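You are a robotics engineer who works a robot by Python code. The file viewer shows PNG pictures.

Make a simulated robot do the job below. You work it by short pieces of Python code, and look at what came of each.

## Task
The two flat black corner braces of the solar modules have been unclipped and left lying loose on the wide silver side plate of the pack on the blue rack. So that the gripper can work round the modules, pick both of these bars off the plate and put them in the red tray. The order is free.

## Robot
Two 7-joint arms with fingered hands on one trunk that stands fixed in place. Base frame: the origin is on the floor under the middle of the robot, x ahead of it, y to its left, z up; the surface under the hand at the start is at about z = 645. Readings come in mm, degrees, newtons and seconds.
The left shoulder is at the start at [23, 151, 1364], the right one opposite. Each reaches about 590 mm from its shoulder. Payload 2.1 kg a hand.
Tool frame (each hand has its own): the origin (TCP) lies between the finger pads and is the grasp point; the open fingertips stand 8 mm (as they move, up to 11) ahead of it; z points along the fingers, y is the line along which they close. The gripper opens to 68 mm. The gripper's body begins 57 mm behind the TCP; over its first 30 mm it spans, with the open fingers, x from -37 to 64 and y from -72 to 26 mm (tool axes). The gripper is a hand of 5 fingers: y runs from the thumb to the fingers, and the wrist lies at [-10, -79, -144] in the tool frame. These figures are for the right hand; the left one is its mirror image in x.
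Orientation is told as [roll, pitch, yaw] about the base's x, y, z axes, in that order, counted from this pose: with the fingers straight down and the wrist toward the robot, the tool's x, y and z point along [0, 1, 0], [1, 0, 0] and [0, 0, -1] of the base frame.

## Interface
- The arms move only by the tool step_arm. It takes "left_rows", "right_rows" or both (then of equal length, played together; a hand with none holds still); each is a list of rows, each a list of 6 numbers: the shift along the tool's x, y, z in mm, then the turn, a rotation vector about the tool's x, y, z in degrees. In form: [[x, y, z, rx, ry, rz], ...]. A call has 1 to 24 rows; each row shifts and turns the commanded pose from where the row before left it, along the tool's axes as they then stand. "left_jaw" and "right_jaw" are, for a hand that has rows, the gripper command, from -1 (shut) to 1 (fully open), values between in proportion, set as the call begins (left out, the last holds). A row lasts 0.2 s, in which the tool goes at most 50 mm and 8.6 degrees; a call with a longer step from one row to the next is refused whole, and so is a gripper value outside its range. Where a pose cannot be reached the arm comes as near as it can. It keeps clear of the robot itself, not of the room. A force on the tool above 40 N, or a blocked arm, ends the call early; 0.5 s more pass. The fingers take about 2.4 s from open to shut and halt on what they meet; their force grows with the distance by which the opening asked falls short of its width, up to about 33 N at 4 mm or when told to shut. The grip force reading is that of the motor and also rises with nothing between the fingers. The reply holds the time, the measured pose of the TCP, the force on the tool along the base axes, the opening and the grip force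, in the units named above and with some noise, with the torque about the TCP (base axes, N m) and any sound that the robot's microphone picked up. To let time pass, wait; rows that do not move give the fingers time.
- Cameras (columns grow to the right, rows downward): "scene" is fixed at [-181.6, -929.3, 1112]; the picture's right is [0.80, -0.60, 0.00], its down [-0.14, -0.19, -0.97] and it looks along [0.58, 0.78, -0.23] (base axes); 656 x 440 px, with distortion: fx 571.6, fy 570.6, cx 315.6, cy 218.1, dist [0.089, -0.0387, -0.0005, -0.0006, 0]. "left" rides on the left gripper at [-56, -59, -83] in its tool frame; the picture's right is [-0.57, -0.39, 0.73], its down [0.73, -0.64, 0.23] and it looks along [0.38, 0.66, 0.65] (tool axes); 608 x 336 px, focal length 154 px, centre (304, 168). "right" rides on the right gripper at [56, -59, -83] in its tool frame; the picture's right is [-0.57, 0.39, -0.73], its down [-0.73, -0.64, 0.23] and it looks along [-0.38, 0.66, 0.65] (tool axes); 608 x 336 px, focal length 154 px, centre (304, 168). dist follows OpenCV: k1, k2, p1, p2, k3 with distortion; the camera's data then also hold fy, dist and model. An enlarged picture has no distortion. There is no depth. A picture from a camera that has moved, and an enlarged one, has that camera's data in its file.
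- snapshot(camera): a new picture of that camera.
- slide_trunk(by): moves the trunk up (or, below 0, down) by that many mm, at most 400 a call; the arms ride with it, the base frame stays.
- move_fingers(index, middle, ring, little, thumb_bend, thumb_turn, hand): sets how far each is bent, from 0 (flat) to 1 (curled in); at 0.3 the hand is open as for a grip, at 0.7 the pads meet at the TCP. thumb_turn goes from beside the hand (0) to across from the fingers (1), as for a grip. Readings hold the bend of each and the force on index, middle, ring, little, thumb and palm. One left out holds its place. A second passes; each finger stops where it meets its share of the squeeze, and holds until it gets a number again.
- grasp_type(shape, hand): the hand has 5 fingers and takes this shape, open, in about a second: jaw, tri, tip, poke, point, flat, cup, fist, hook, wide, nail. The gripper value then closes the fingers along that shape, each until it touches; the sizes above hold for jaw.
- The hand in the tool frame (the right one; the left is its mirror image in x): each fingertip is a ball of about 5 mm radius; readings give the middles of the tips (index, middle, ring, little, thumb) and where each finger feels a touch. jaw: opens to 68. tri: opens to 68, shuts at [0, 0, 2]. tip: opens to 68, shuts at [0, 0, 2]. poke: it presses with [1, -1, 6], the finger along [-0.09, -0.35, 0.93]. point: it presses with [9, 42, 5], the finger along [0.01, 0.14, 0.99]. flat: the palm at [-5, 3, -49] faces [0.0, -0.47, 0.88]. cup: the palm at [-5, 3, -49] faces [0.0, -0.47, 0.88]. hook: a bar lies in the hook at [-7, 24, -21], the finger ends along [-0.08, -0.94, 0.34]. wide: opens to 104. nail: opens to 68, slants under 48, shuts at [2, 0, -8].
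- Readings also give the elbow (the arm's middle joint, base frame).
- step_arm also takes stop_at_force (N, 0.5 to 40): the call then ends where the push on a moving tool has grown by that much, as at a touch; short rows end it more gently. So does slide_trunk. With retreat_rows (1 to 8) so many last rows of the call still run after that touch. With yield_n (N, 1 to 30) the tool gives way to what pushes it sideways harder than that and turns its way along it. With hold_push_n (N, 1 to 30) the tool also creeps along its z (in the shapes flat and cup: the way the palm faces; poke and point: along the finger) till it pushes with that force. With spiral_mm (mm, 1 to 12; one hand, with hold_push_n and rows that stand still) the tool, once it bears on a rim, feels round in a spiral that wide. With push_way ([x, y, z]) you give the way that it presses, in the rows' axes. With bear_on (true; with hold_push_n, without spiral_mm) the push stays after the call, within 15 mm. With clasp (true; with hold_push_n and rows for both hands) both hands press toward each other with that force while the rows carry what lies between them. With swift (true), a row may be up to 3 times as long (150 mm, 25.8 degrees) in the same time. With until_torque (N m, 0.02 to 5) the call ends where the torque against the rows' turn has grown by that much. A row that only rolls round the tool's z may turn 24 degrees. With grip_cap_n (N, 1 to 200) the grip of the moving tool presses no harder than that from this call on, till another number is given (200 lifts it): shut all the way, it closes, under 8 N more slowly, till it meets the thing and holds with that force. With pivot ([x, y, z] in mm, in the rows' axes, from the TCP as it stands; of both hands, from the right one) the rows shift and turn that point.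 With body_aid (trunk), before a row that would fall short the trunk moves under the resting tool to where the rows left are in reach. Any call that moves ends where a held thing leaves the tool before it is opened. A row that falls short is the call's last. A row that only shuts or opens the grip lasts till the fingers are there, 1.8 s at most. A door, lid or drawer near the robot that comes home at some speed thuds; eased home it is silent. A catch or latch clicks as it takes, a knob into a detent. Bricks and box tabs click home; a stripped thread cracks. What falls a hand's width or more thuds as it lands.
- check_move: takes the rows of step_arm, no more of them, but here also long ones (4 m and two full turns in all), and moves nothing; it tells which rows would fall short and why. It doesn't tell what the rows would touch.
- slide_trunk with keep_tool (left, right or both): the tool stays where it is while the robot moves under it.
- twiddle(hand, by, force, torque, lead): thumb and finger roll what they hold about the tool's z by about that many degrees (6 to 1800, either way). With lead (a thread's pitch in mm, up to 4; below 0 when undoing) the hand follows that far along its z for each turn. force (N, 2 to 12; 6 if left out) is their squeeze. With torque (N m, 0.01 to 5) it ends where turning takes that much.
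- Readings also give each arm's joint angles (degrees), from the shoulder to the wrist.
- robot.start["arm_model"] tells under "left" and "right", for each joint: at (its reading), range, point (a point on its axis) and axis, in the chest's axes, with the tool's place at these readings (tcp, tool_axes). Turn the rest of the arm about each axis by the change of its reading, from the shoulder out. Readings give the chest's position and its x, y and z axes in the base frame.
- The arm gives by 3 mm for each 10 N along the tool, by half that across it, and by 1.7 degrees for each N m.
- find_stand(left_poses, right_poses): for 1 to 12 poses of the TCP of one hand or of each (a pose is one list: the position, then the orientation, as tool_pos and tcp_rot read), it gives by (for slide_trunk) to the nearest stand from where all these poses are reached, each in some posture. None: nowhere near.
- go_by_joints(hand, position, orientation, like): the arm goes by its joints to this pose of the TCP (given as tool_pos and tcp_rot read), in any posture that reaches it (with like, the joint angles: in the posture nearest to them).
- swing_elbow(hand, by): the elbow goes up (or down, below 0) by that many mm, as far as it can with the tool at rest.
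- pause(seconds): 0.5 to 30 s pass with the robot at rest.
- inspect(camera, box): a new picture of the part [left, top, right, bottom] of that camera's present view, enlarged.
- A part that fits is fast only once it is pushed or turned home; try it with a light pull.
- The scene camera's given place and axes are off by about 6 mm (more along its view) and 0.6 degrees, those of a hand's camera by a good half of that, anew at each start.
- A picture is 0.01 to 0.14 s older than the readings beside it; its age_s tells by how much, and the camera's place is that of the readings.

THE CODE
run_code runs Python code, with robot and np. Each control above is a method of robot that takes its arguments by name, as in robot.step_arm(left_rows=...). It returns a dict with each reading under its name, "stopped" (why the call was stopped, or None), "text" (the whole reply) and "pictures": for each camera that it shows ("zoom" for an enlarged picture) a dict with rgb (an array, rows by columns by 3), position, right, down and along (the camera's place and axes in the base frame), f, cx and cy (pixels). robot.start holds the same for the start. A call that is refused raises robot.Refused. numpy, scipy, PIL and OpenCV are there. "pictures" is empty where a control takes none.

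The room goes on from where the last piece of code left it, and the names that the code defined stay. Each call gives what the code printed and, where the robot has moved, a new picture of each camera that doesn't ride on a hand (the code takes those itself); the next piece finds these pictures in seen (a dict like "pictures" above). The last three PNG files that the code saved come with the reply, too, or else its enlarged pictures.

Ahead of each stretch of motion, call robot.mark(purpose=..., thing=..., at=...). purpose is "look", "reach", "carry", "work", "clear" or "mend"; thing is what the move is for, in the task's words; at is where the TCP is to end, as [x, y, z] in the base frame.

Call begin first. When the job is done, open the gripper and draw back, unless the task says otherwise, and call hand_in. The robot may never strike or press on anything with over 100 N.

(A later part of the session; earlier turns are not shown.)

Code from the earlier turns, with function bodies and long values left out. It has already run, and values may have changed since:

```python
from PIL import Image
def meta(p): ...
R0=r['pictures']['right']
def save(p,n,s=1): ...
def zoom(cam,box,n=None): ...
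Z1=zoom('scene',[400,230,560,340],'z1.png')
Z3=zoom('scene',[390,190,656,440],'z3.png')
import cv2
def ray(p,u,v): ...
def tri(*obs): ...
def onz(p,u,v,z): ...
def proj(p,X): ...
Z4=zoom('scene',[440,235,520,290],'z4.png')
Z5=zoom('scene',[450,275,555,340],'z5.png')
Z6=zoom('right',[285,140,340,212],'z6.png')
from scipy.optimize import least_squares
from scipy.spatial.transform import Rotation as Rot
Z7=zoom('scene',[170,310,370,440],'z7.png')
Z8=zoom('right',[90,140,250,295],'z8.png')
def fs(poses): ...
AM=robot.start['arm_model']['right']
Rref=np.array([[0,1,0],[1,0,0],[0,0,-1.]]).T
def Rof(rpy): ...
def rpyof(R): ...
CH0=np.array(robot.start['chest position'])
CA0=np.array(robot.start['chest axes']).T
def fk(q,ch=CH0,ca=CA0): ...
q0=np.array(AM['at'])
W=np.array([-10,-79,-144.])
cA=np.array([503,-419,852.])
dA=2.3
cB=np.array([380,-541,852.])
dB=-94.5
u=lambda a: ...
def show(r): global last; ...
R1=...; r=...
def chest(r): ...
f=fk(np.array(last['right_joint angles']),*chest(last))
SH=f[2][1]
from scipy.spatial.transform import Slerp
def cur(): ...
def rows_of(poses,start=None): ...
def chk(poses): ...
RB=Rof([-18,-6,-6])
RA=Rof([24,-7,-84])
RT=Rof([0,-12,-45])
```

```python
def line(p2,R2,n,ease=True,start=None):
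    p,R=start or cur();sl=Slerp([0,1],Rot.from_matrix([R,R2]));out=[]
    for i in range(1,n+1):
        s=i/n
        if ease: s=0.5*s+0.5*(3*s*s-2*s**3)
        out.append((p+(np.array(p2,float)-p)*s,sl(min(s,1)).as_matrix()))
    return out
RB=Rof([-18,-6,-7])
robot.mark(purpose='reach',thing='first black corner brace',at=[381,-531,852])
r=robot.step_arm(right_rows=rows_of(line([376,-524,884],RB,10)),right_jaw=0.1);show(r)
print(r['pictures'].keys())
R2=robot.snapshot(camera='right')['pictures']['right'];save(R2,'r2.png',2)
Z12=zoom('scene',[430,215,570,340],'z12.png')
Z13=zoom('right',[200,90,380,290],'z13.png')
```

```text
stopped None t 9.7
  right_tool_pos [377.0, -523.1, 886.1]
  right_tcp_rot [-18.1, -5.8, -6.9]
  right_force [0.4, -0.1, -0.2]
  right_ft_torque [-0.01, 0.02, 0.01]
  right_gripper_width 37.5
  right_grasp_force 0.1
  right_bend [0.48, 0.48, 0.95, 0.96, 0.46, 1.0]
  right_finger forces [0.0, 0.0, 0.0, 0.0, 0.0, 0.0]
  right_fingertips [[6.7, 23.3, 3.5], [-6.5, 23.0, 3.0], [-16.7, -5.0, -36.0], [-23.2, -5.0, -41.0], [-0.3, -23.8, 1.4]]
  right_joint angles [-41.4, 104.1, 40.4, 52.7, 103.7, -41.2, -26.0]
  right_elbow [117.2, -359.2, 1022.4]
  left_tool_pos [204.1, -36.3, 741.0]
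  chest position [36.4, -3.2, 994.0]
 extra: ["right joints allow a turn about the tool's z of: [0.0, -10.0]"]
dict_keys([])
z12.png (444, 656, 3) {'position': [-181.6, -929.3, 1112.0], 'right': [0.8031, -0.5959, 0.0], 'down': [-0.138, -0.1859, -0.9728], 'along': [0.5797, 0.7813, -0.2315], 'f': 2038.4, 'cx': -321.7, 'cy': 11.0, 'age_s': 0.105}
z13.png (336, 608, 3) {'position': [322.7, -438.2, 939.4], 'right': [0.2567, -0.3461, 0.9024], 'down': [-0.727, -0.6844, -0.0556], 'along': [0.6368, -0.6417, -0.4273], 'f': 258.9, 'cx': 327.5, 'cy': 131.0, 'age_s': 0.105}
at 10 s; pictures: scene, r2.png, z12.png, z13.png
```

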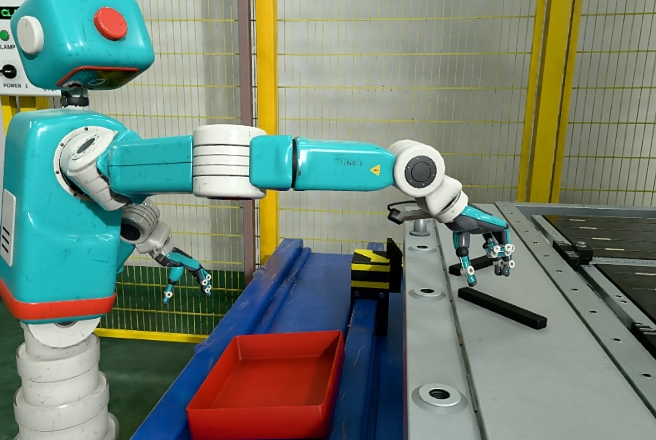

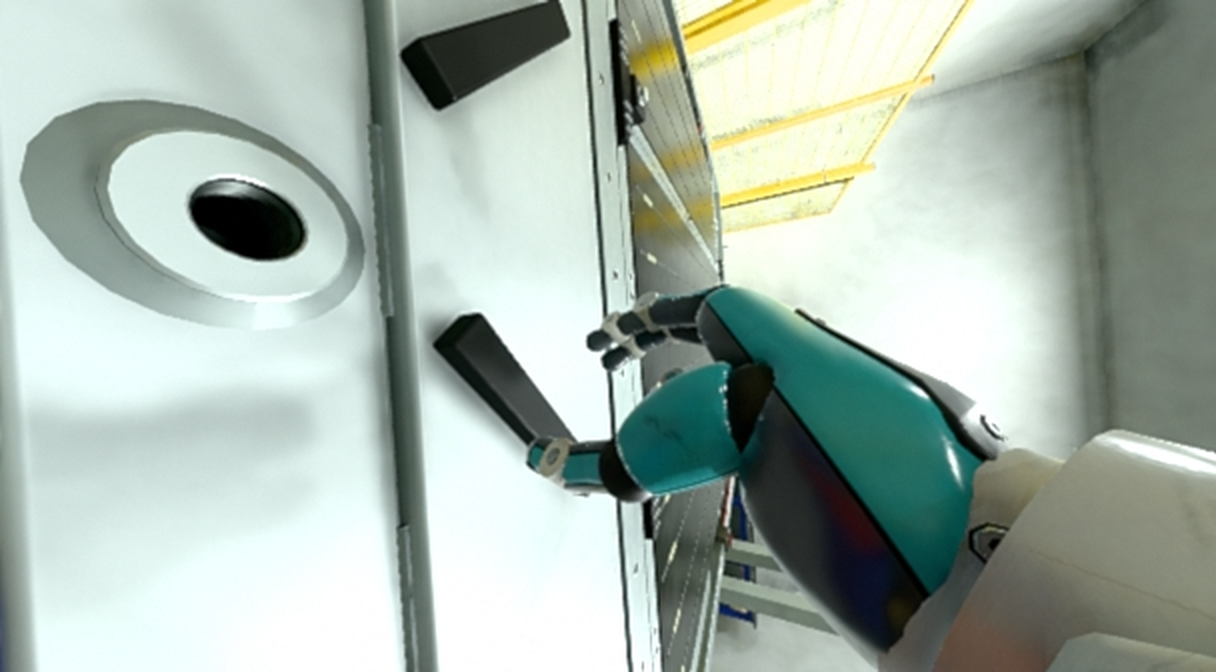

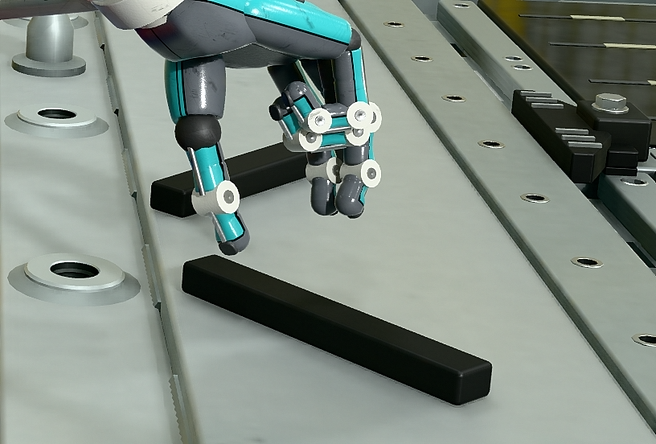

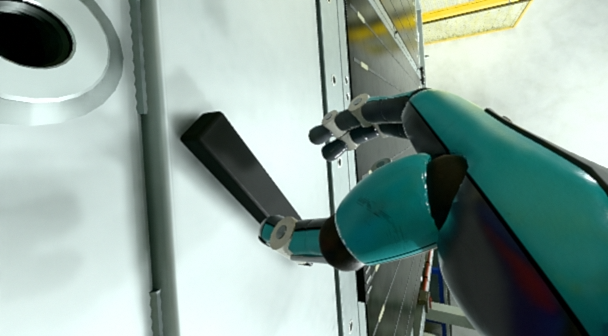

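```python
def tips(r=None):
    r=r or last;p=np.array(r['right_tool_pos']);R=Rof(r['right_tcp_rot']);return p+np.array(r['right_fingertips'])@R.T
T2=tips();print(T2);last2=last
Z14=zoom('right',[205,140,335,250]);Z15=zoom('right',[190,0,300,65]);Z16=zoom('scene',[450,240,530,300])
for n,p in (('z14',Z14),('z15',Z15),('z16',Z16)):
    a=(255*(np.asarray(p['rgb'])/255.)**0.6).astype('uint8');a=cv2.resize(a,None,fx=2,fy=2,interpolation=cv2.INTER_CUBIC)
    for t in T2[[0,1,4]]:
        q=proj(p,t);d=(t-np.array(p['position']))@np.array(p['along'])
        cv2.circle(a,(int(q[0]*2),int(q[1]*2)),int(2*5*p['f']/d),(255,0,0),1);print(n,q*2)
    Image.fromarray(a).save(n+'.png')
```

```text
[[ 401.2 -520.7  883.1]
 [ 398.9 -532.9  887.6]
 [ 367.5 -526.7  924.8]
 [ 366.3 -531.2  931.5]
 [ 353.5 -521.   882.5]]
None (336, 608, 3) {'position': [322.7, -438.2, 939.4], 'right': [0.2567, -0.3461, 0.9024], 'down': [-0.727, -0.6844, -0.0556], 'along': [0.6368, -0.6417, -0.4273], 'f': 470.7, 'cx': 407.9, 'cy': 85.5, 'age_s': 0.105}
None (336, 608, 3) {'position': [322.7, -438.2, 939.4], 'right': [0.2567, -0.3461, 0.9024], 'down': [-0.727, -0.6844, -0.0556], 'along': [0.6368, -0.6417, -0.4273], 'f': 796.5, 'cx': 609.0, 'cy': 868.4, 'age_s': 0.105}
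None (444, 656, 3) {'position': [-181.6, -929.3, 1112.0], 'right': [0.8031, -0.5959, 0.0], 'down': [-0.138, -0.1859, -0.9728], 'along': [0.5797, 0.7813, -0.2315], 'f': 4242.0, 'cx': -954.9, 'cy': -161.6, 'age_s': 0.105}
z14 [800.1 189.8]
z14 [855.9 258.9]
z14 [672.2 533.7]
z15 [1191.4 1768.6]
z15 [1285.9 1885.5]
z15 [ 974.9 2350.6]
z16 [773.2 469.2]
z16 [885.4 460.5]
z16 [408.3 591.1]
at 10 s; pictures: z14.png, z15.png, z16.png
```

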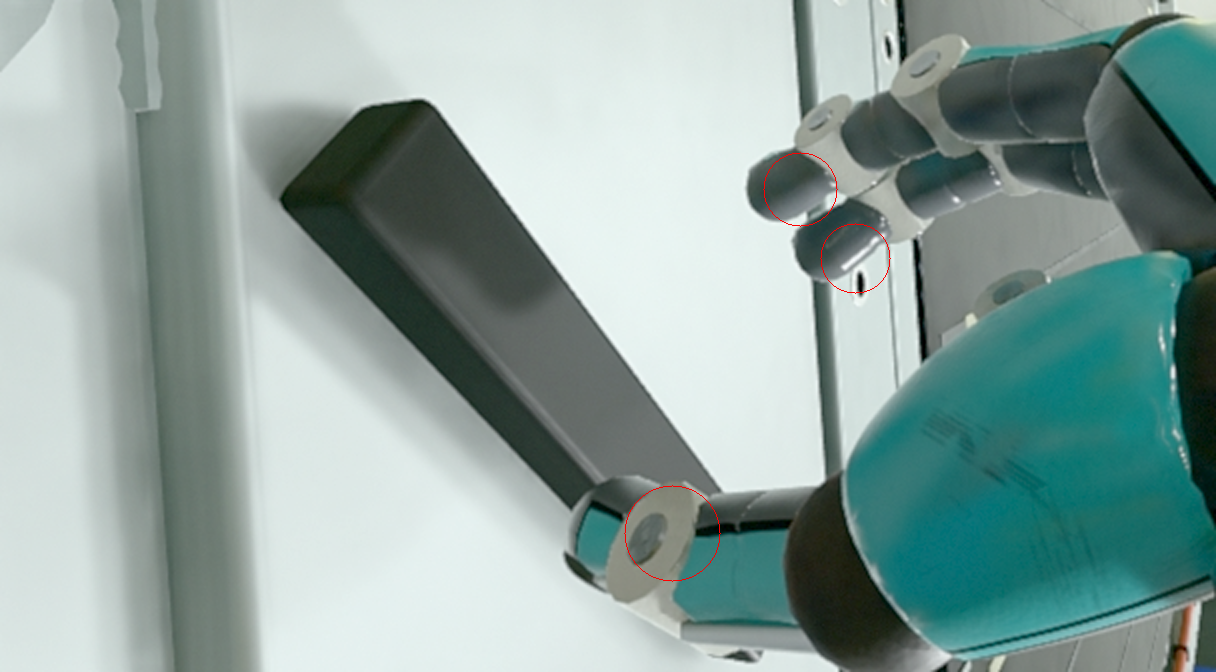

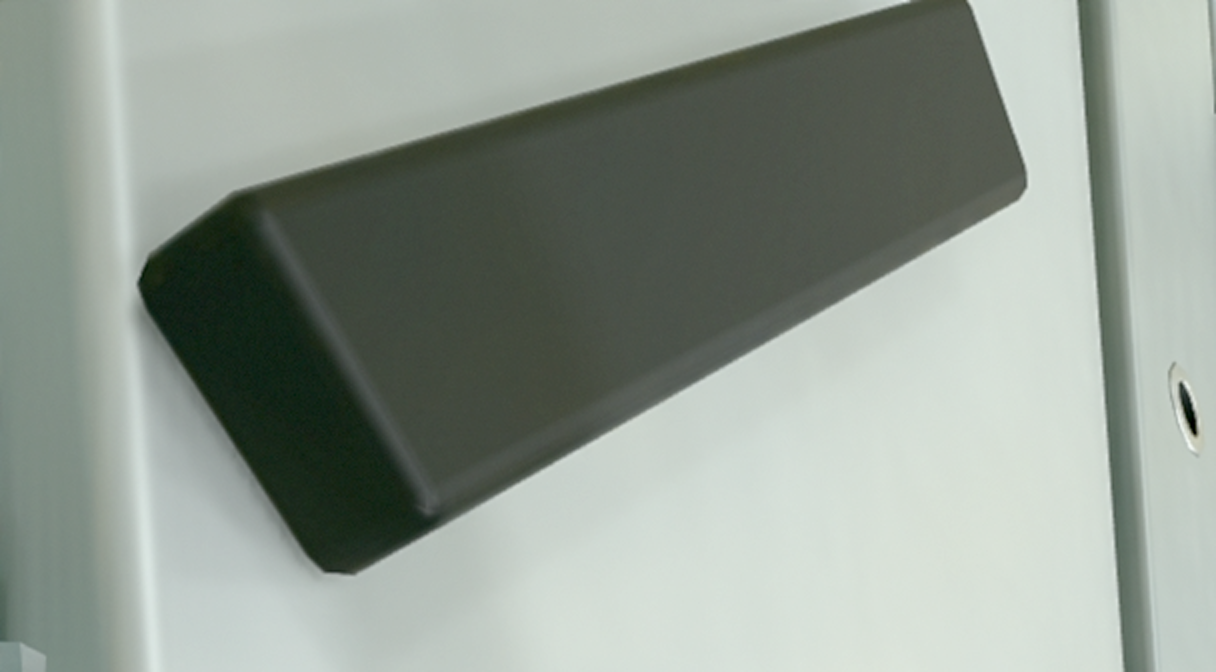

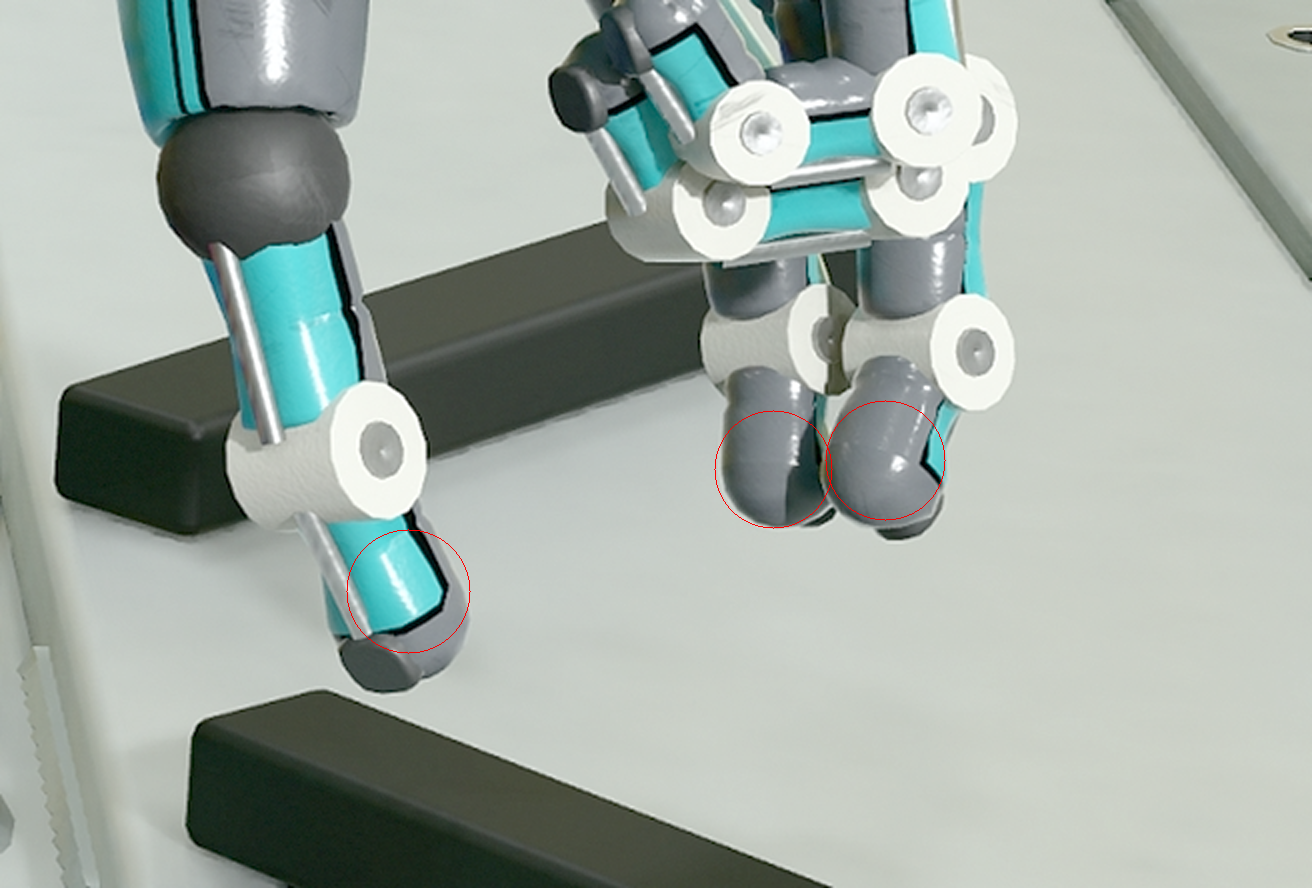

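```python
def adj(p,c):
    M=np.array([p['right'],p['down'],p['along']]).T
    M2=M@Rot.from_rotvec(np.radians(c[3:])).as_matrix();q=dict(p)
    q['position']=np.array(p['position'])+M@c[:3];q['right'],q['down'],q['along']=M2.T;return q
isS=lambda p:abs(p['position'][0]+181.6)<.1
obs={
'ring2':[(Z1,120,245),(Z6,216.5,251),(R2,247/2,220/2)],
'ring3':[(Z3,274,363),(R0,615/2,617/2)],
'Bt0':[(Z16,195/2,722/2),(Z14,352/2,205/2)],
'Bt1':[(Z16,323/2,688/2),(Z14,428/2,98/2)],
'Bb0':[(Z16,187/2,840/2),(Z14,280/2,200/2)],
'At0':[(Z4,84,252),(Z15,245/2,190/2)],
'At1':[(Z4,157,275),(Z15,430/2,514/2)],
'Ab0':[(Z4,80,311),(Z15,138/2,275/2)],
'Ab1':[(Z4,153,332),(Z15,335/2,578/2)],
'At2':[(Z4,567,144),(Z15,1029/2,190/2)],
'tr0':[(Z7,213,97),(Z8,204,33),(R1,243/2,266/2)],
'tr1':[(Z7,562,80),(Z8,425,45),(R1,492/2,293/2)],
'tr3':[(Z7,57,333),(Z8,173,307),(R1,203/2,608/2)],
}
fixed=[(T2[0],Z16,776/2,472/2),(T2[1],Z16,884/2,468/2),(T2[4],Z16,408/2,615/2),(T2[0],Z14,785/2,185/2),(T2[1],Z14,830/2,248/2),(T2[4],Z14,625/2,527/2)]
names=list(obs)
def res(x):
    cs,ch=x[:6],x[6:12];P=x[12:].reshape(-1,3);e=list(cs/[5,5,9,.5,.5,.5])+list(ch/[3,3,4,.3,.3,.3])
    def er(X,p,uu,vv):
        q=adj(p,cs if isS(p) else ch);d=(X-q['position'])@q['along'];return (proj(q,X)-[uu,vv])*d/p['f']/(0.7+d/1500)
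    for n,X in zip(names,P):
        for o in obs[n]: e+=list(er(X,*o))
    for f_ in fixed: e+=list(er(*f_)/1.3)
    return np.array(e)
x0=np.r_[np.zeros(12),np.ravel([tri(*obs[n])[0] for n in names])]
so=least_squares(res,x0);CS,CHc=so.x[:6],so.x[6:12];print(np.round(CS,2).tolist(),np.round(CHc,2).tolist(),so.cost)
for n,a,b in zip(names,x0[12:].reshape(-1,3),so.x[12:].reshape(-1,3)):print(n,a,b)
PP=dict(zip(names,so.x[12:].reshape(-1,3)))
zt=np.mean([PP[k][2] for k in ('Bt0','Bt1','At0','At1')]);print(zt)
A=np.array([onz(adj(Z4,CS),*q,zt) for q in [(83,251),(157,274),(569,143),(497,123)]])
B=np.array([onz(adj(Z5,CS),*q,zt) for q in [(52,105),(549,307),(607,284),(109,89)]])
print(A,A.mean(0),B,B.mean(0))
```

```text
[3.02, -1.88, 3.1, -0.07, -0.15, 0.1] [3.39, 1.29, 2.14, -0.01, -0.08, 0.21] 5.757021264217077
ring2 [ 365.2 -438.1  840.6] [ 365.3 -440.1  842.7]
ring3 [ 182.9 -622.7  840.9] [ 183.9 -622.7  842.7]
Bt0 [ 369.8 -486.2  856.6] [ 369.5 -488.   859.2]
Bt1 [ 386.3 -486.4  855.8] [ 385.5 -488.1  858.4]
Bb0 [ 370.5 -485.5  845.6] [ 370.2 -487.4  848.2]
At0 [ 432.8 -417.3  855.5] [ 430.6 -420.5  858.7]
At1 [ 433.4 -433.2  855.3] [ 431.3 -436.1  858.4]
Ab0 [ 432.6 -417.5  845. ] [ 430.9 -420.6  848.2]
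Ab1 [ 433.1 -433.6  845.4] [ 431.2 -436.5  848.6]
At2 [ 561.4 -426.7  853.9] [ 555.1 -430.5  857.5]
tr0 [ 228.4 -152.9  706.8] [ 229.5 -155.4  709. ]
tr1 [ 354.7 -274.7  726.2] [ 354.7 -277.2  729.3]
tr3 [  78.3 -303.4  706. ] [  80.2 -305.2  708.4]
858.670910575366
[[ 431.4 -419.7  858.7]
 [ 431.8 -435.8  858.7]
 [ 554.9 -431.2  858.7]
 [ 555.1 -415.   858.7]] [ 493.3 -425.5  858.7] [[ 370.  -487.   858.7]
 [ 360.9 -602.6  858.7]
 [ 377.7 -602.9  858.7]
 [ 386.3 -487.8  858.7]] [ 373.7 -545.1  858.7]
at 10 s; pictures: none, as the robot has not moved
```

```python
SH=fk(np.array(last['right_joint angles']),*chest(last))[2][1]
p,R=cur();print('now',np.linalg.norm(p+R@W-SH))
RB=Rof([-16,-5,-6.5]);gB=np.array([374.8,-533.5,853.])
print('goal',np.linalg.norm(gB+RB@W-SH))
ps=line(gB+[0,0,15],RB,4,ease=False);ps+=line(gB,RB,6,ease=False,start=ps[-1])
t=robot.check_move(right_rows=rows_of(ps))['text'];print(t)
if 'fall short' not in t:
    robot.mark(purpose='reach',thing='first black corner brace',at=[375,-534,857])
    r=robot.step_arm(right_rows=rows_of(ps),right_jaw=-0.05,stop_at_force=3);show(r)
    Z17=zoom('scene',[450,265,555,340],'z17.png');Z18=zoom('right',[205,110,365,270],'z18.png')
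```

```text
now 402.55000140811933
goal 414.318063860619
every row is in reach
right fingertips at the last pose, as now bent (base frame): [[397.0, -530.0, 849.0], [396.0, -541.0, 853.0], [364.0, -537.0, 890.0], [363.0, -543.0, 897.0], [350.0, -530.0, 848.0]]
stopped stopped in row 10 (right hand): the force on the tool changed by as much as was asked; the commanded pose now lies on the row's line, as far along as the tool got t 12.3
  right_tool_pos [376.8, -534.4, 856.1]
  right_tcp_rot [-16.3, -5.4, -6.6]
  right_force [0.8, 1.0, 0.6]
  right_ft_torque [0.02, 0.05, -0.03]
  right_gripper_width 32.5
  right_grasp_force 0.0
  right_bend [0.51, 0.51, 0.95, 0.96, 0.5, 1.0]
  right_finger forces [0.0, 0.1, 0.0, 0.1, 1.4, 0.0]
  right_fingertips [[6.4, 21.1, 2.5], [-6.6, 21.6, 1.6], [-17.2, -5.0, -37.0], [-23.2, -5.0, -41.0], [-1.0, -21.2, 1.9]]
  right_joint angles [-57.6, 107.6, 46.4, 40.6, 122.7, -38.2, -40.7]
  right_elbow [138.1, -349.6, 1008.8]
  left_tool_pos [204.4, -36.3, 741.0]
  chest position [36.5, -2.9, 994.0]
 extra: ['right_touch: [-, -, -, -, [1.8, -24.2, 7.4]]', "right joints allow a turn about the tool's z of: [0.0, 0.0]", "stopped in row 10 (right hand): the force on the tool changed by as much as was asked; the commanded pose now lies on the row's line, as far along as the tool got"]
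z17.png (444, 656, 3) {'position': [-181.6, -929.3, 1112.0], 'right': [0.8031, -0.5959, 0.0], 'down': [-0.138, -0.1859, -0.9728], 'along': [0.5797, 0.7813, -0.2315], 'f': 3393.6, 'cx': -769.0, 'cy': -275.6, 'age_s': 0.112}
z18.png (336, 608, 3) {'position': [319.9, -452.1, 913.6], 'right': [0.2639, -0.3717, 0.8901], 'down': [-0.7199, -0.6899, -0.0747], 'along': [0.6419, -0.621, -0.4497], 'f': 323.6, 'cx': 343.9, 'cy': 121.8, 'age_s': 0.112}
at 12 s; pictures: scene, z17.png, z18.png
```

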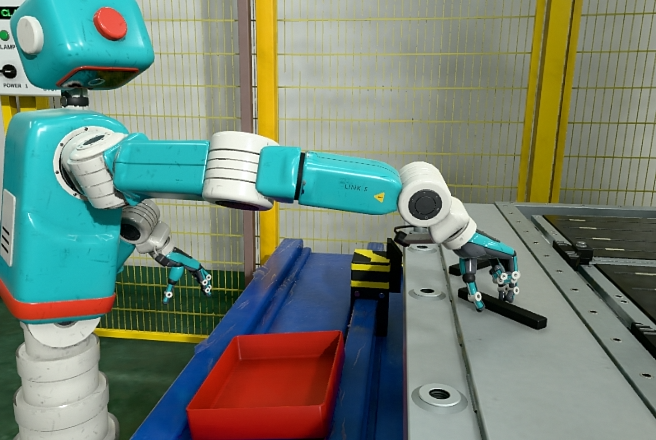

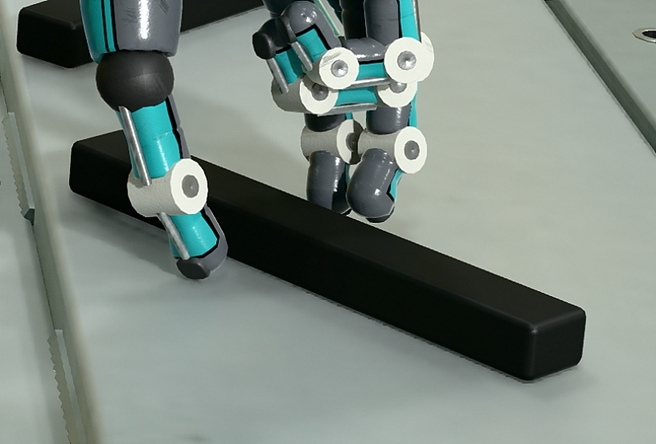

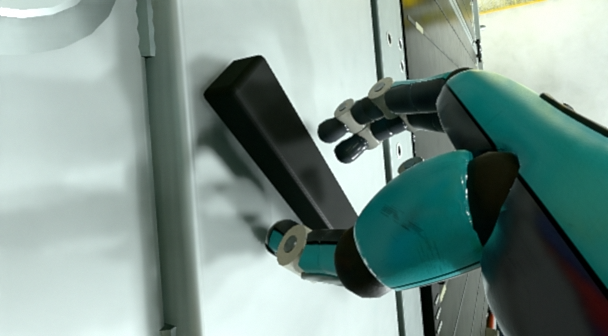

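```python
robot.mark(purpose='reach',thing='first black corner brace',at=[377,-534,855])
p,R=cur();piv=p+R@np.array([1.8,-24.2,7.4]);print(piv)
R2_=Rof([-16.3,-3.2,-6.6]);p2=piv+R2_@R.T@(p-piv);print(p2)
rows=rows_of(line(p2,R2_,2,ease=False))+[[0]*6]*5
r=robot.step_arm(right_rows=rows,right_jaw=-1,grip_cap_n=14);show(r)
print(tips())
Z17=zoom('scene',[450,265,555,340],'z17.png');Z18=zoom('right',[205,110,365,270],'z18.png')
```

```text
[ 353.5 -532.1  846.2]
[ 377.2 -534.4  855.2]
stopped None t 14.2
  right_tool_pos [376.7, -534.3, 855.6]
  right_tcp_rot [-15.9, -3.3, -6.7]
  right_force [-0.1, -1.0, 1.9]
  right_ft_torque [0.03, -0.05, -0.02]
  right_gripper_width 10.9
  right_grasp_force 13.8
  right_bend [0.65, 0.64, 0.99, 1.0, 0.6, 1.0]
  right_finger forces [9.2, 6.4, 0.2, 0.1, 13.4, 0.1]
  right_fingertips [[6.9, 8.6, 3.2], [-4.4, 9.8, 1.9], [-15.3, -4.8, -41.0], [-24.3, -4.9, -44.1], [0.2, -11.8, 1.5]]
  right_joint angles [-60.3, 110.2, 47.4, 35.9, 125.5, -41.2, -42.7]
  right_elbow [146.2, -349.5, 1009.6]
  left_tool_pos [204.3, -36.4, 741.0]
  chest position [36.4, -3.1, 994.0]
 extra: ['left_mean force: [-0.05, -0.04, -0.15]', 'right_mean force: [0.14, -0.41, 1.27]', 'right_touch: [[6.8, 7.3, 4.0], [-4.7, 8.6, 2.0], -, -, [0.1, -9.9, 1.6]]', "right joints allow a turn about the tool's z of: [0.0, 0.0]"]
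[[ 386.2 -529.6  851.1]
 [ 385.9 -540.2  855.5]
 [ 369.  -536.9  898.9]
 [ 367.7 -544.6  904.3]
 [ 365.1 -533.2  853.4]]
z17.png (444, 656, 3) {'position': [-181.6, -929.3, 1112.0], 'right': [0.8031, -0.5959, 0.0], 'down': [-0.138, -0.1859, -0.9728], 'along': [0.5797, 0.7813, -0.2315], 'f': 3393.6, 'cx': -769.0, 'cy': -275.6, 'age_s': 0.137}
z18.png (336, 608, 3) {'position': [322.4, -453.0, 915.7], 'right': [0.2943, -0.3821, 0.876], 'down': [-0.7234, -0.688, -0.0571], 'along': [0.6245, -0.6169, -0.479], 'f': 323.6, 'cx': 343.9, 'cy': 121.8, 'age_s': 0.104}
at 14 s; pictures: scene, z17.png, z18.png
```

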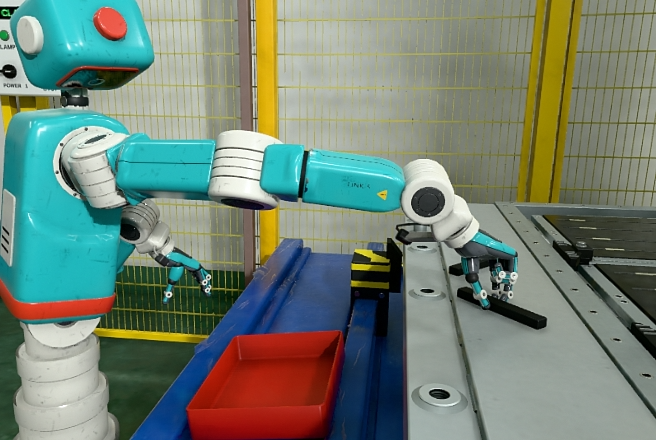

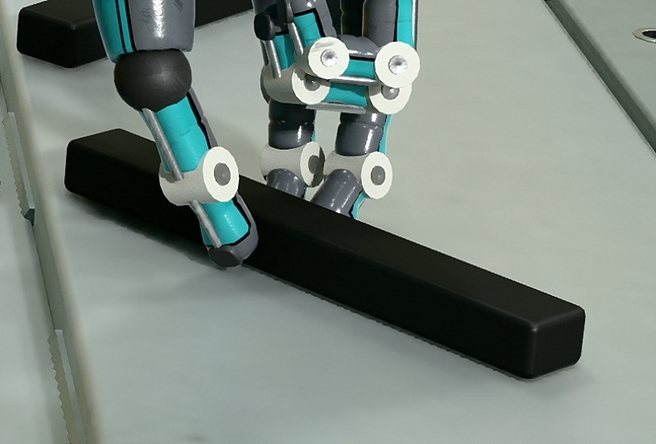

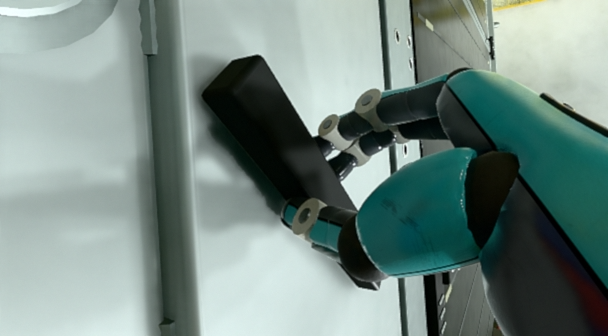

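```python
from scipy.interpolate import PchipInterpolator,CubicSpline
nv=np.array([1,-1,0])/2**.5;sv=np.array([1,1,0])/2**.5
def nsz(n,s,z): return n*nv+s*sv+[0,0,z]
def spline(wps,fr,R2,steps,start=None):
    # wps: waypoints; fr: share of the turn at each; steps: rows between waypoints
    p,R=start or cur();P=np.array([p]+list(wps),float);t=np.r_[0,np.cumsum(steps)]
    fp=PchipInterpolator(t,P);ff=PchipInterpolator(t,[0]+list(fr));sl=Slerp([0,1],Rot.from_matrix([R,R2]))
    return [(fp(i),sl(float(np.clip(ff(i),0,1))).as_matrix()) for i in range(1,int(t[-1])+1)]
def report(ps):
    rows=np.array(rows_of(ps))
    for (p,R),w in zip(ps,rows):
        c=p+R@np.array([56,-59,-83.])
        print(np.array([p@nv,p@sv,p[2]]),rpyof(R),'wd',round(np.linalg.norm(p+R@W-SH)),'cam',np.array([c@nv,c@sv,c[2]]),round(np.linalg.norm(w[:3]),1),round(np.linalg.norm(w[3:]),1))
    print(robot.check_move(right_rows=rows.tolist())['text'])
pG,RG=cur()
RTB=Rot.from_rotvec(-np.radians(3)*sv).as_matrix()@Rot.from_euler('z',-39,degrees=True).as_matrix()@RG
psB=spline([nsz(641,-110,877),nsz(598,-98,891),nsz(520,-76,885),nsz(455,-60,845),nsz(411,-51,785),nsz(394,-48,735),nsz(391,-48,702)],[0,.2,.62,.92,1,1,1],RTB,[3,2,2,2,2,2,2])
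report(psB+[(nsz(391,-48,682),RTB)])
```

```text
[ 643.8 -111.3  862.8] [-15.9  -3.3  -6.7] wd 418 cam [547.2 -90.  923.8] 7.2 0.0
[ 642.8 -110.8  869.9] [-15.9  -3.3  -6.7] wd 417 cam [546.2 -89.5 930.9] 7.2 0.0
[ 641. -110.  877.] [-15.9  -3.3  -6.7] wd 416 cam [544.4 -88.7 938. ] 7.3 0.0
[ 625.9 -105.7  885.8] [-16.   -3.5  -9.3] wd 399 cam [530.1 -80.1 946.5] 18.0 2.6
[598. -98. 891.] [-16.1  -3.9 -14.5] wd 366 cam [504.6 -64.  951.1] 29.4 5.2
[560.9 -87.4 889.3] [-16.1  -4.5 -22.3] wd 324 cam [472.4 -41.1 948.7] 38.6 7.8
[520. -76. 885.] [-16.1  -5.2 -30.9] wd 280 cam [438.6 -17.3 943.6] 42.7 8.6
[485.2 -67.1 869.7] [-16.   -5.7 -37.8] wd 245 cam [411.    0.9 927.8] 39.0 7.0
[455. -60. 845.] [-15.9  -6.1 -42.6] wd 218 cam [386.3  13.8 902.8] 39.7 4.8
[429.5 -54.6 815.8] [-15.9  -6.2 -44.8] wd 200 cam [363.5  21.7 873.5] 39.1 2.2
[411. -51. 785.] [-15.9  -6.3 -45.7] wd 194 cam [346.2  26.4 842.7] 36.1 0.9
[400.1 -49.  758.2] [-15.9  -6.3 -45.7] wd 197 cam [335.3  28.4 815.8] 29.1 0.0
[394. -48. 735.] [-15.9  -6.3 -45.7] wd 206 cam [329.2  29.4 792.7] 24.0 0.0
[391.9 -48.  716.6] [-15.9  -6.3 -45.7] wd 216 cam [327.1  29.4 774.3] 18.5 0.0
[391. -48. 702.] [-15.9  -6.3 -45.7] wd 225 cam [326.2  29.4 759.7] 14.6 0.0
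[391. -48. 682.] [-15.9  -6.3 -45.7] wd 239 cam [326.2  29.4 739.7] 20.0 0.0
every row is in reach
right fingertips at the last pose, as now bent (base frame): [[249.0, -311.0, 679.0], [241.0, -320.0, 683.0], [229.0, -305.0, 726.0], [223.0, -309.0, 731.0], [230.0, -301.0, 679.0]]
at 14 s; pictures: scene
```

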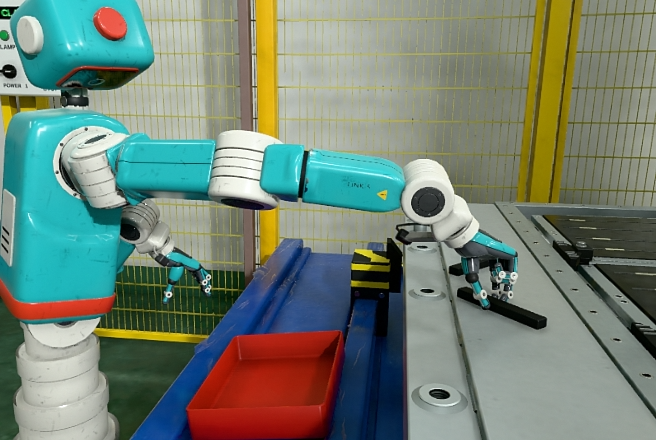

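```python
robot.mark(purpose='carry',thing='first black corner brace to the red tray',at=[float(x) for x in nsz(391,-58,688).round()])
r=robot.step_arm(right_rows=rows_of(line(nsz(639,-110,879),RG,3)));show(r)
Z17=zoom('scene',[440,240,565,340],'z17.png');Z18=zoom('right',[205,110,365,270],'z18.png')
def carryB():
    return spline([nsz(598,-100,891),nsz(520,-80,885),nsz(457,-66,845),nsz(414,-60,785),nsz(395,-58,735),nsz(391,-58,704)],[.2,.62,.92,1,1,1],RTB,[3,3,3,3,2,3])
report(carryB()+[(nsz(391,-58,680),RTB)])
```

```text
stopped None t 15.3
  right_tool_pos [372.9, -530.2, 878.2]
  right_tcp_rot [-16.0, -3.2, -6.7]
  right_force [0.4, -0.1, 0.1]
  right_ft_torque [0.0, -0.02, -0.02]
  right_gripper_width 11.9
  right_grasp_force 10.0
  right_bend [0.65, 0.65, 1.0, 1.0, 0.6, 1.0]
  right_finger forces [5.3, 4.0, 0.0, 0.0, 9.4, 0.1]
  right_fingertips [[6.3, 8.9, 2.2], [-4.4, 9.8, 1.9], [-15.4, -3.5, -42.9], [-23.6, -3.9, -46.4], [0.0, -12.4, 2.0]]
  right_joint angles [-49.7, 108.1, 43.7, 41.9, 116.7, -44.3, -36.6]
  right_elbow [132.5, -351.3, 1019.1]
  left_tool_pos [204.3, -36.4, 740.9]
  chest position [36.5, -3.3, 993.9]
 extra: ['right_touch: [[5.3, 6.6, 1.9], [-7.0, 7.0, 2.0], -, -, [0.9, -9.6, 1.8]]', "right joints allow a turn about the tool's z of: [0.0, 0.0]"]
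z17.png (444, 656, 3) {'position': [-181.6, -929.3, 1112.0], 'right': [0.8031, -0.5959, 0.0], 'down': [-0.138, -0.1859, -0.9728], 'along': [0.5797, 0.7813, -0.2315], 'f': 2548.0, 'cx': -495.4, 'cy': -96.7, 'age_s': 0.119}
z18.png (336, 608, 3) {'position': [319.6, -449.4, 938.7], 'right': [0.2959, -0.3809, 0.8759], 'down': [-0.7234, -0.6883, -0.0549], 'along': [0.6238, -0.6174, -0.4792], 'f': 323.6, 'cx': 343.9, 'cy': 121.8, 'age_s': 0.119}
[ 628.8 -108.4  884.8] [-16.   -3.3  -8.5] wd 402 cam [532.7 -84.  945.6] 12.2 1.8
[ 614.8 -104.5  889.3] [-16.1  -3.6 -11.2] wd 386 cam [519.8 -75.7 949.8] 15.2 2.7
[ 598. -100.  891.] [-16.1  -3.8 -14.5] wd 366 cam [504.6 -65.8 951.1] 17.5 3.3
[575.  -93.9 890.2] [-16.2  -4.2 -19.3] wd 340 cam [484.4 -52.2 949.8] 23.8 4.8
[546.6 -86.6 888.1] [-16.2  -4.7 -25.4] wd 308 cam [460.4 -35.6 947.1] 29.4 6.1
[520. -80. 885.] [-16.2  -5.1 -30.9] wd 280 cam [438.7 -21.2 943.6] 27.6 5.5
[497.1 -74.6 876.6] [-16.1  -5.5 -35.6] wd 257 cam [420.5  -9.4 934.9] 25.0 4.7
[475.7 -69.7 861.7] [-16.   -5.8 -39.8] wd 236 cam [403.8   0.8 919.7] 26.5 4.3
[457. -66. 845.] [-16.   -6.1 -42.6] wd 219 cam [388.3   7.8 902.8] 25.4 2.8
[440.8 -63.4 827.3] [-15.9  -6.2 -44.1] wd 207 cam [374.   12.2 885.1] 24.1 1.5
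[426.4 -61.5 807. ] [-15.9  -6.3 -45.3] wd 198 cam [361.   15.4 864.6] 25.0 1.1
[414. -60. 785.] [-15.9  -6.3 -45.7] wd 194 cam [349.2  17.4 842.7] 25.2 0.4
[402.3 -58.7 758.2] [-15.9  -6.3 -45.7] wd 197 cam [337.5  18.7 815.8] 29.3 0.0
[395. -58. 735.] [-15.9  -6.3 -45.7] wd 204 cam [330.2  19.4 792.7] 24.3 0.0
[392.9 -58.  720.6] [-15.9  -6.3 -45.7] wd 212 cam [328.1  19.4 778.3] 14.5 0.0
[391.5 -58.  709.4] [-15.9  -6.3 -45.7] wd 218 cam [326.7  19.4 767. ] 11.3 0.0
[391. -58. 704.] [-15.9  -6.3 -45.7] wd 222 cam [326.2  19.4 761.7] 5.4 0.0
[391. -58. 680.] [-15.9  -6.3 -45.7] wd 239 cam [326.2  19.4 737.7] 24.0 0.0
every row is in reach
right fingertips at the last pose, as now bent (base frame): [[243.0, -318.0, 679.0], [236.0, -326.0, 682.0], [225.0, -312.0, 727.0], [219.0, -315.0, 732.0], [224.0, -305.0, 678.0]]
at 15 s; pictures: scene, z17.png, z18.png
```

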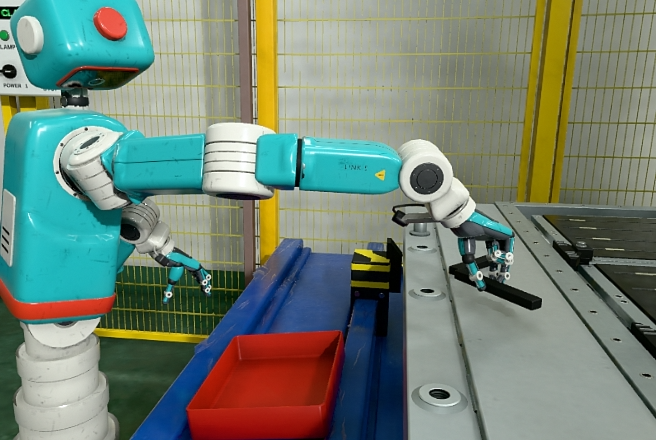

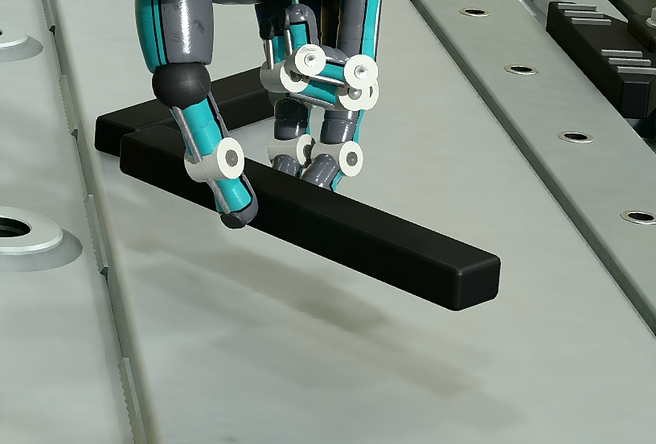

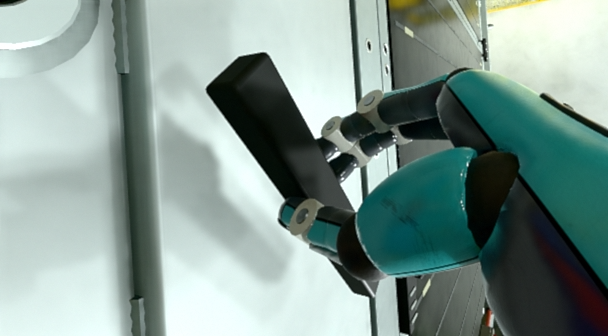

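```python
r=robot.step_arm(right_rows=rows_of(carryB()));show(r)
Z19=zoom('scene',[170,300,370,440],'z19.png');R3=robot.snapshot(camera='right')['pictures']['right'];save(R3,'r3.png',2)
```

```text
stopped None t 19.9
  right_tool_pos [233.4, -314.6, 706.3]
  right_tcp_rot [-16.2, -6.1, -45.4]
  right_force [0.5, -0.2, 0.2]
  right_ft_torque [-0.02, -0.01, 0.02]
  right_gripper_width 10.8
  right_grasp_force 9.7
  right_bend [0.64, 0.64, 1.0, 1.0, 0.6, 1.0]
  right_finger forces [4.4, 4.5, 0.0, 0.0, 9.1, 0.0]
  right_fingertips [[4.4, 10.2, 2.8], [-4.4, 9.8, 1.9], [-15.4, -3.5, -42.9], [-23.8, -2.2, -46.3], [-0.4, -12.4, 1.8]]
  right_joint angles [-20.3, 53.6, -3.5, 132.6, -2.9, -94.7, 74.6]
  right_elbow [11.4, -327.5, 862.8]
  left_tool_pos [204.2, -36.3, 741.0]
  chest position [35.6, -1.8, 994.1]
 extra: ['right_touch: [[5.2, 7.1, 3.3], [-4.4, 6.6, 1.4], -, -, [-0.1, -9.6, 2.5]]', "right joints allow a turn about the tool's z of: [90.0, -220.0]"]
z19.png (444, 656, 3) {'position': [-181.6, -929.3, 1112.0], 'right': [0.8031, -0.5959, 0.0], 'down': [-0.138, -0.1859, -0.9728], 'along': [0.5797, 0.7813, -0.2315], 'f': 1837.1, 'cx': 472.8, 'cy': -261.9, 'age_s': 0.114}
at 20 s; pictures: scene, z19.png, r3.png
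```

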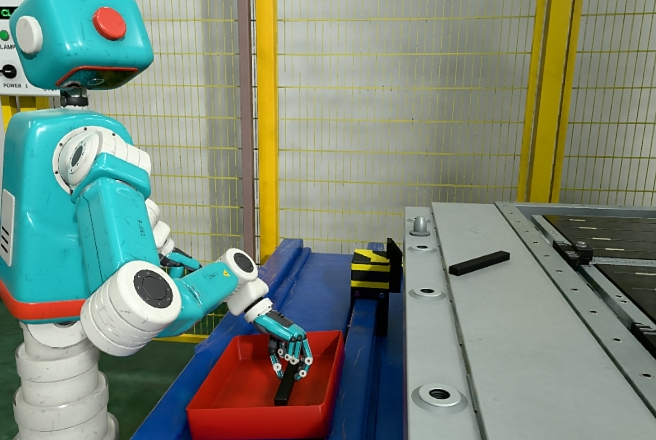

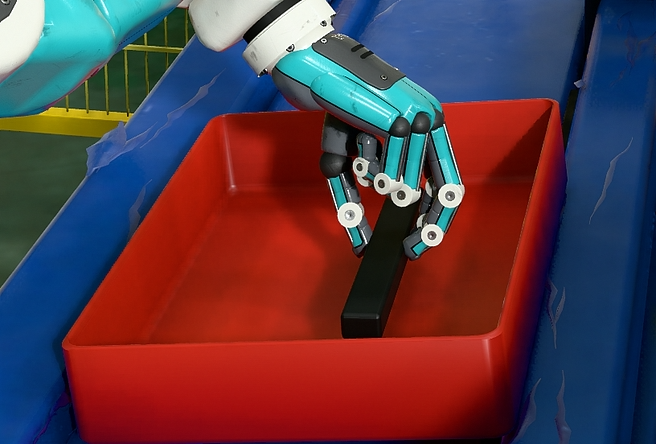

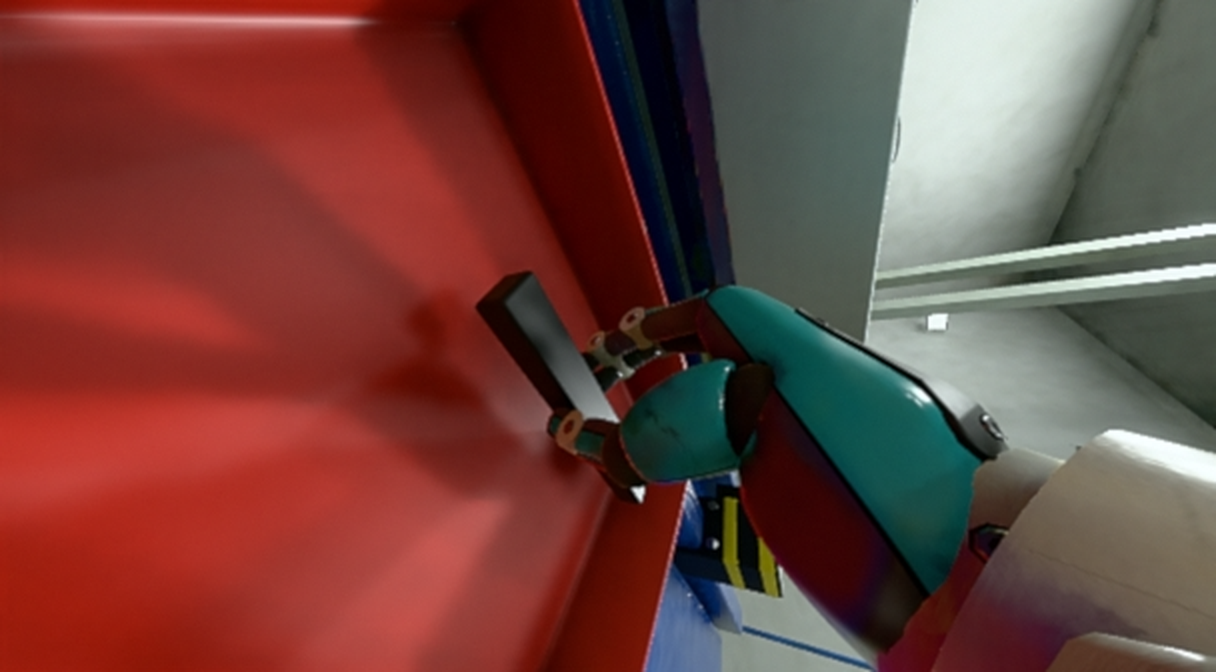

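```python
p,R=cur()
r=robot.step_arm(right_rows=rows_of(line(p+2*nv-[0,0,28],R,10,ease=False)),stop_at_force=2);show(r)
Z19=zoom('scene',[220,320,350,430],'z19.png');Z20=zoom('right',[205,110,365,270],'z20.png')
```

```text
stopped stopped in row 9 (right hand): the force on the tool changed by as much as was asked; the commanded pose now lies on the row's line, as far along as the tool got t 22.2
  right_tool_pos [233.6, -316.5, 685.3]
  right_tcp_rot [-16.2, -6.1, -45.4]
  right_force [0.7, 0.4, 1.3]
  right_ft_torque [-0.01, -0.01, -0.02]
  right_gripper_width 10.7
  right_grasp_force 11.7
  right_bend [0.65, 0.64, 1.0, 1.0, 0.6, 1.0]
  right_finger forces [5.6, 5.6, 0.0, 0.0, 11.0, 0.1]
  right_fingertips [[6.3, 8.1, 3.6], [-6.0, 10.0, 2.6], [-15.4, -3.5, -42.9], [-23.8, -2.2, -46.3], [-1.0, -12.3, 2.5]]
  right_joint angles [-18.9, 51.4, -6.8, 127.7, -5.9, -90.8, 75.2]
  right_elbow [12.9, -320.7, 854.0]
  left_tool_pos [204.3, -36.3, 741.0]
  chest position [35.6, -1.8, 994.1]
 extra: ['right_touch: [[6.2, 6.6, 2.7], [-6.4, 8.7, 1.7], -, -, [-1.4, -9.8, 2.0]]', "right joints allow a turn about the tool's z of: [100.0, -170.0]", "stopped in row 9 (right hand): the force on the tool changed by as much as was asked; the commanded pose now lies on the row's line, as far along as the tool got"]
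z19.png (444, 656, 3) {'position': [-181.6, -929.3, 1112.0], 'right': [0.8031, -0.5959, 0.0], 'down': [-0.138, -0.1859, -0.9728], 'along': [0.5797, 0.7813, -0.2315], 'f': 2341.3, 'cx': 452.3, 'cy': -416.3, 'age_s': 0.105}
z20.png (336, 608, 3) {'position': [242.1, -217.0, 743.9], 'right': [-0.0392, -0.4499, 0.8923], 'down': [-0.9925, -0.0856, -0.0867], 'along': [0.1153, -0.8889, -0.4432], 'f': 323.6, 'cx': 343.9, 'cy': 121.8, 'age_s': 0.105}
at 22 s; pictures: scene, z19.png, z20.png
```

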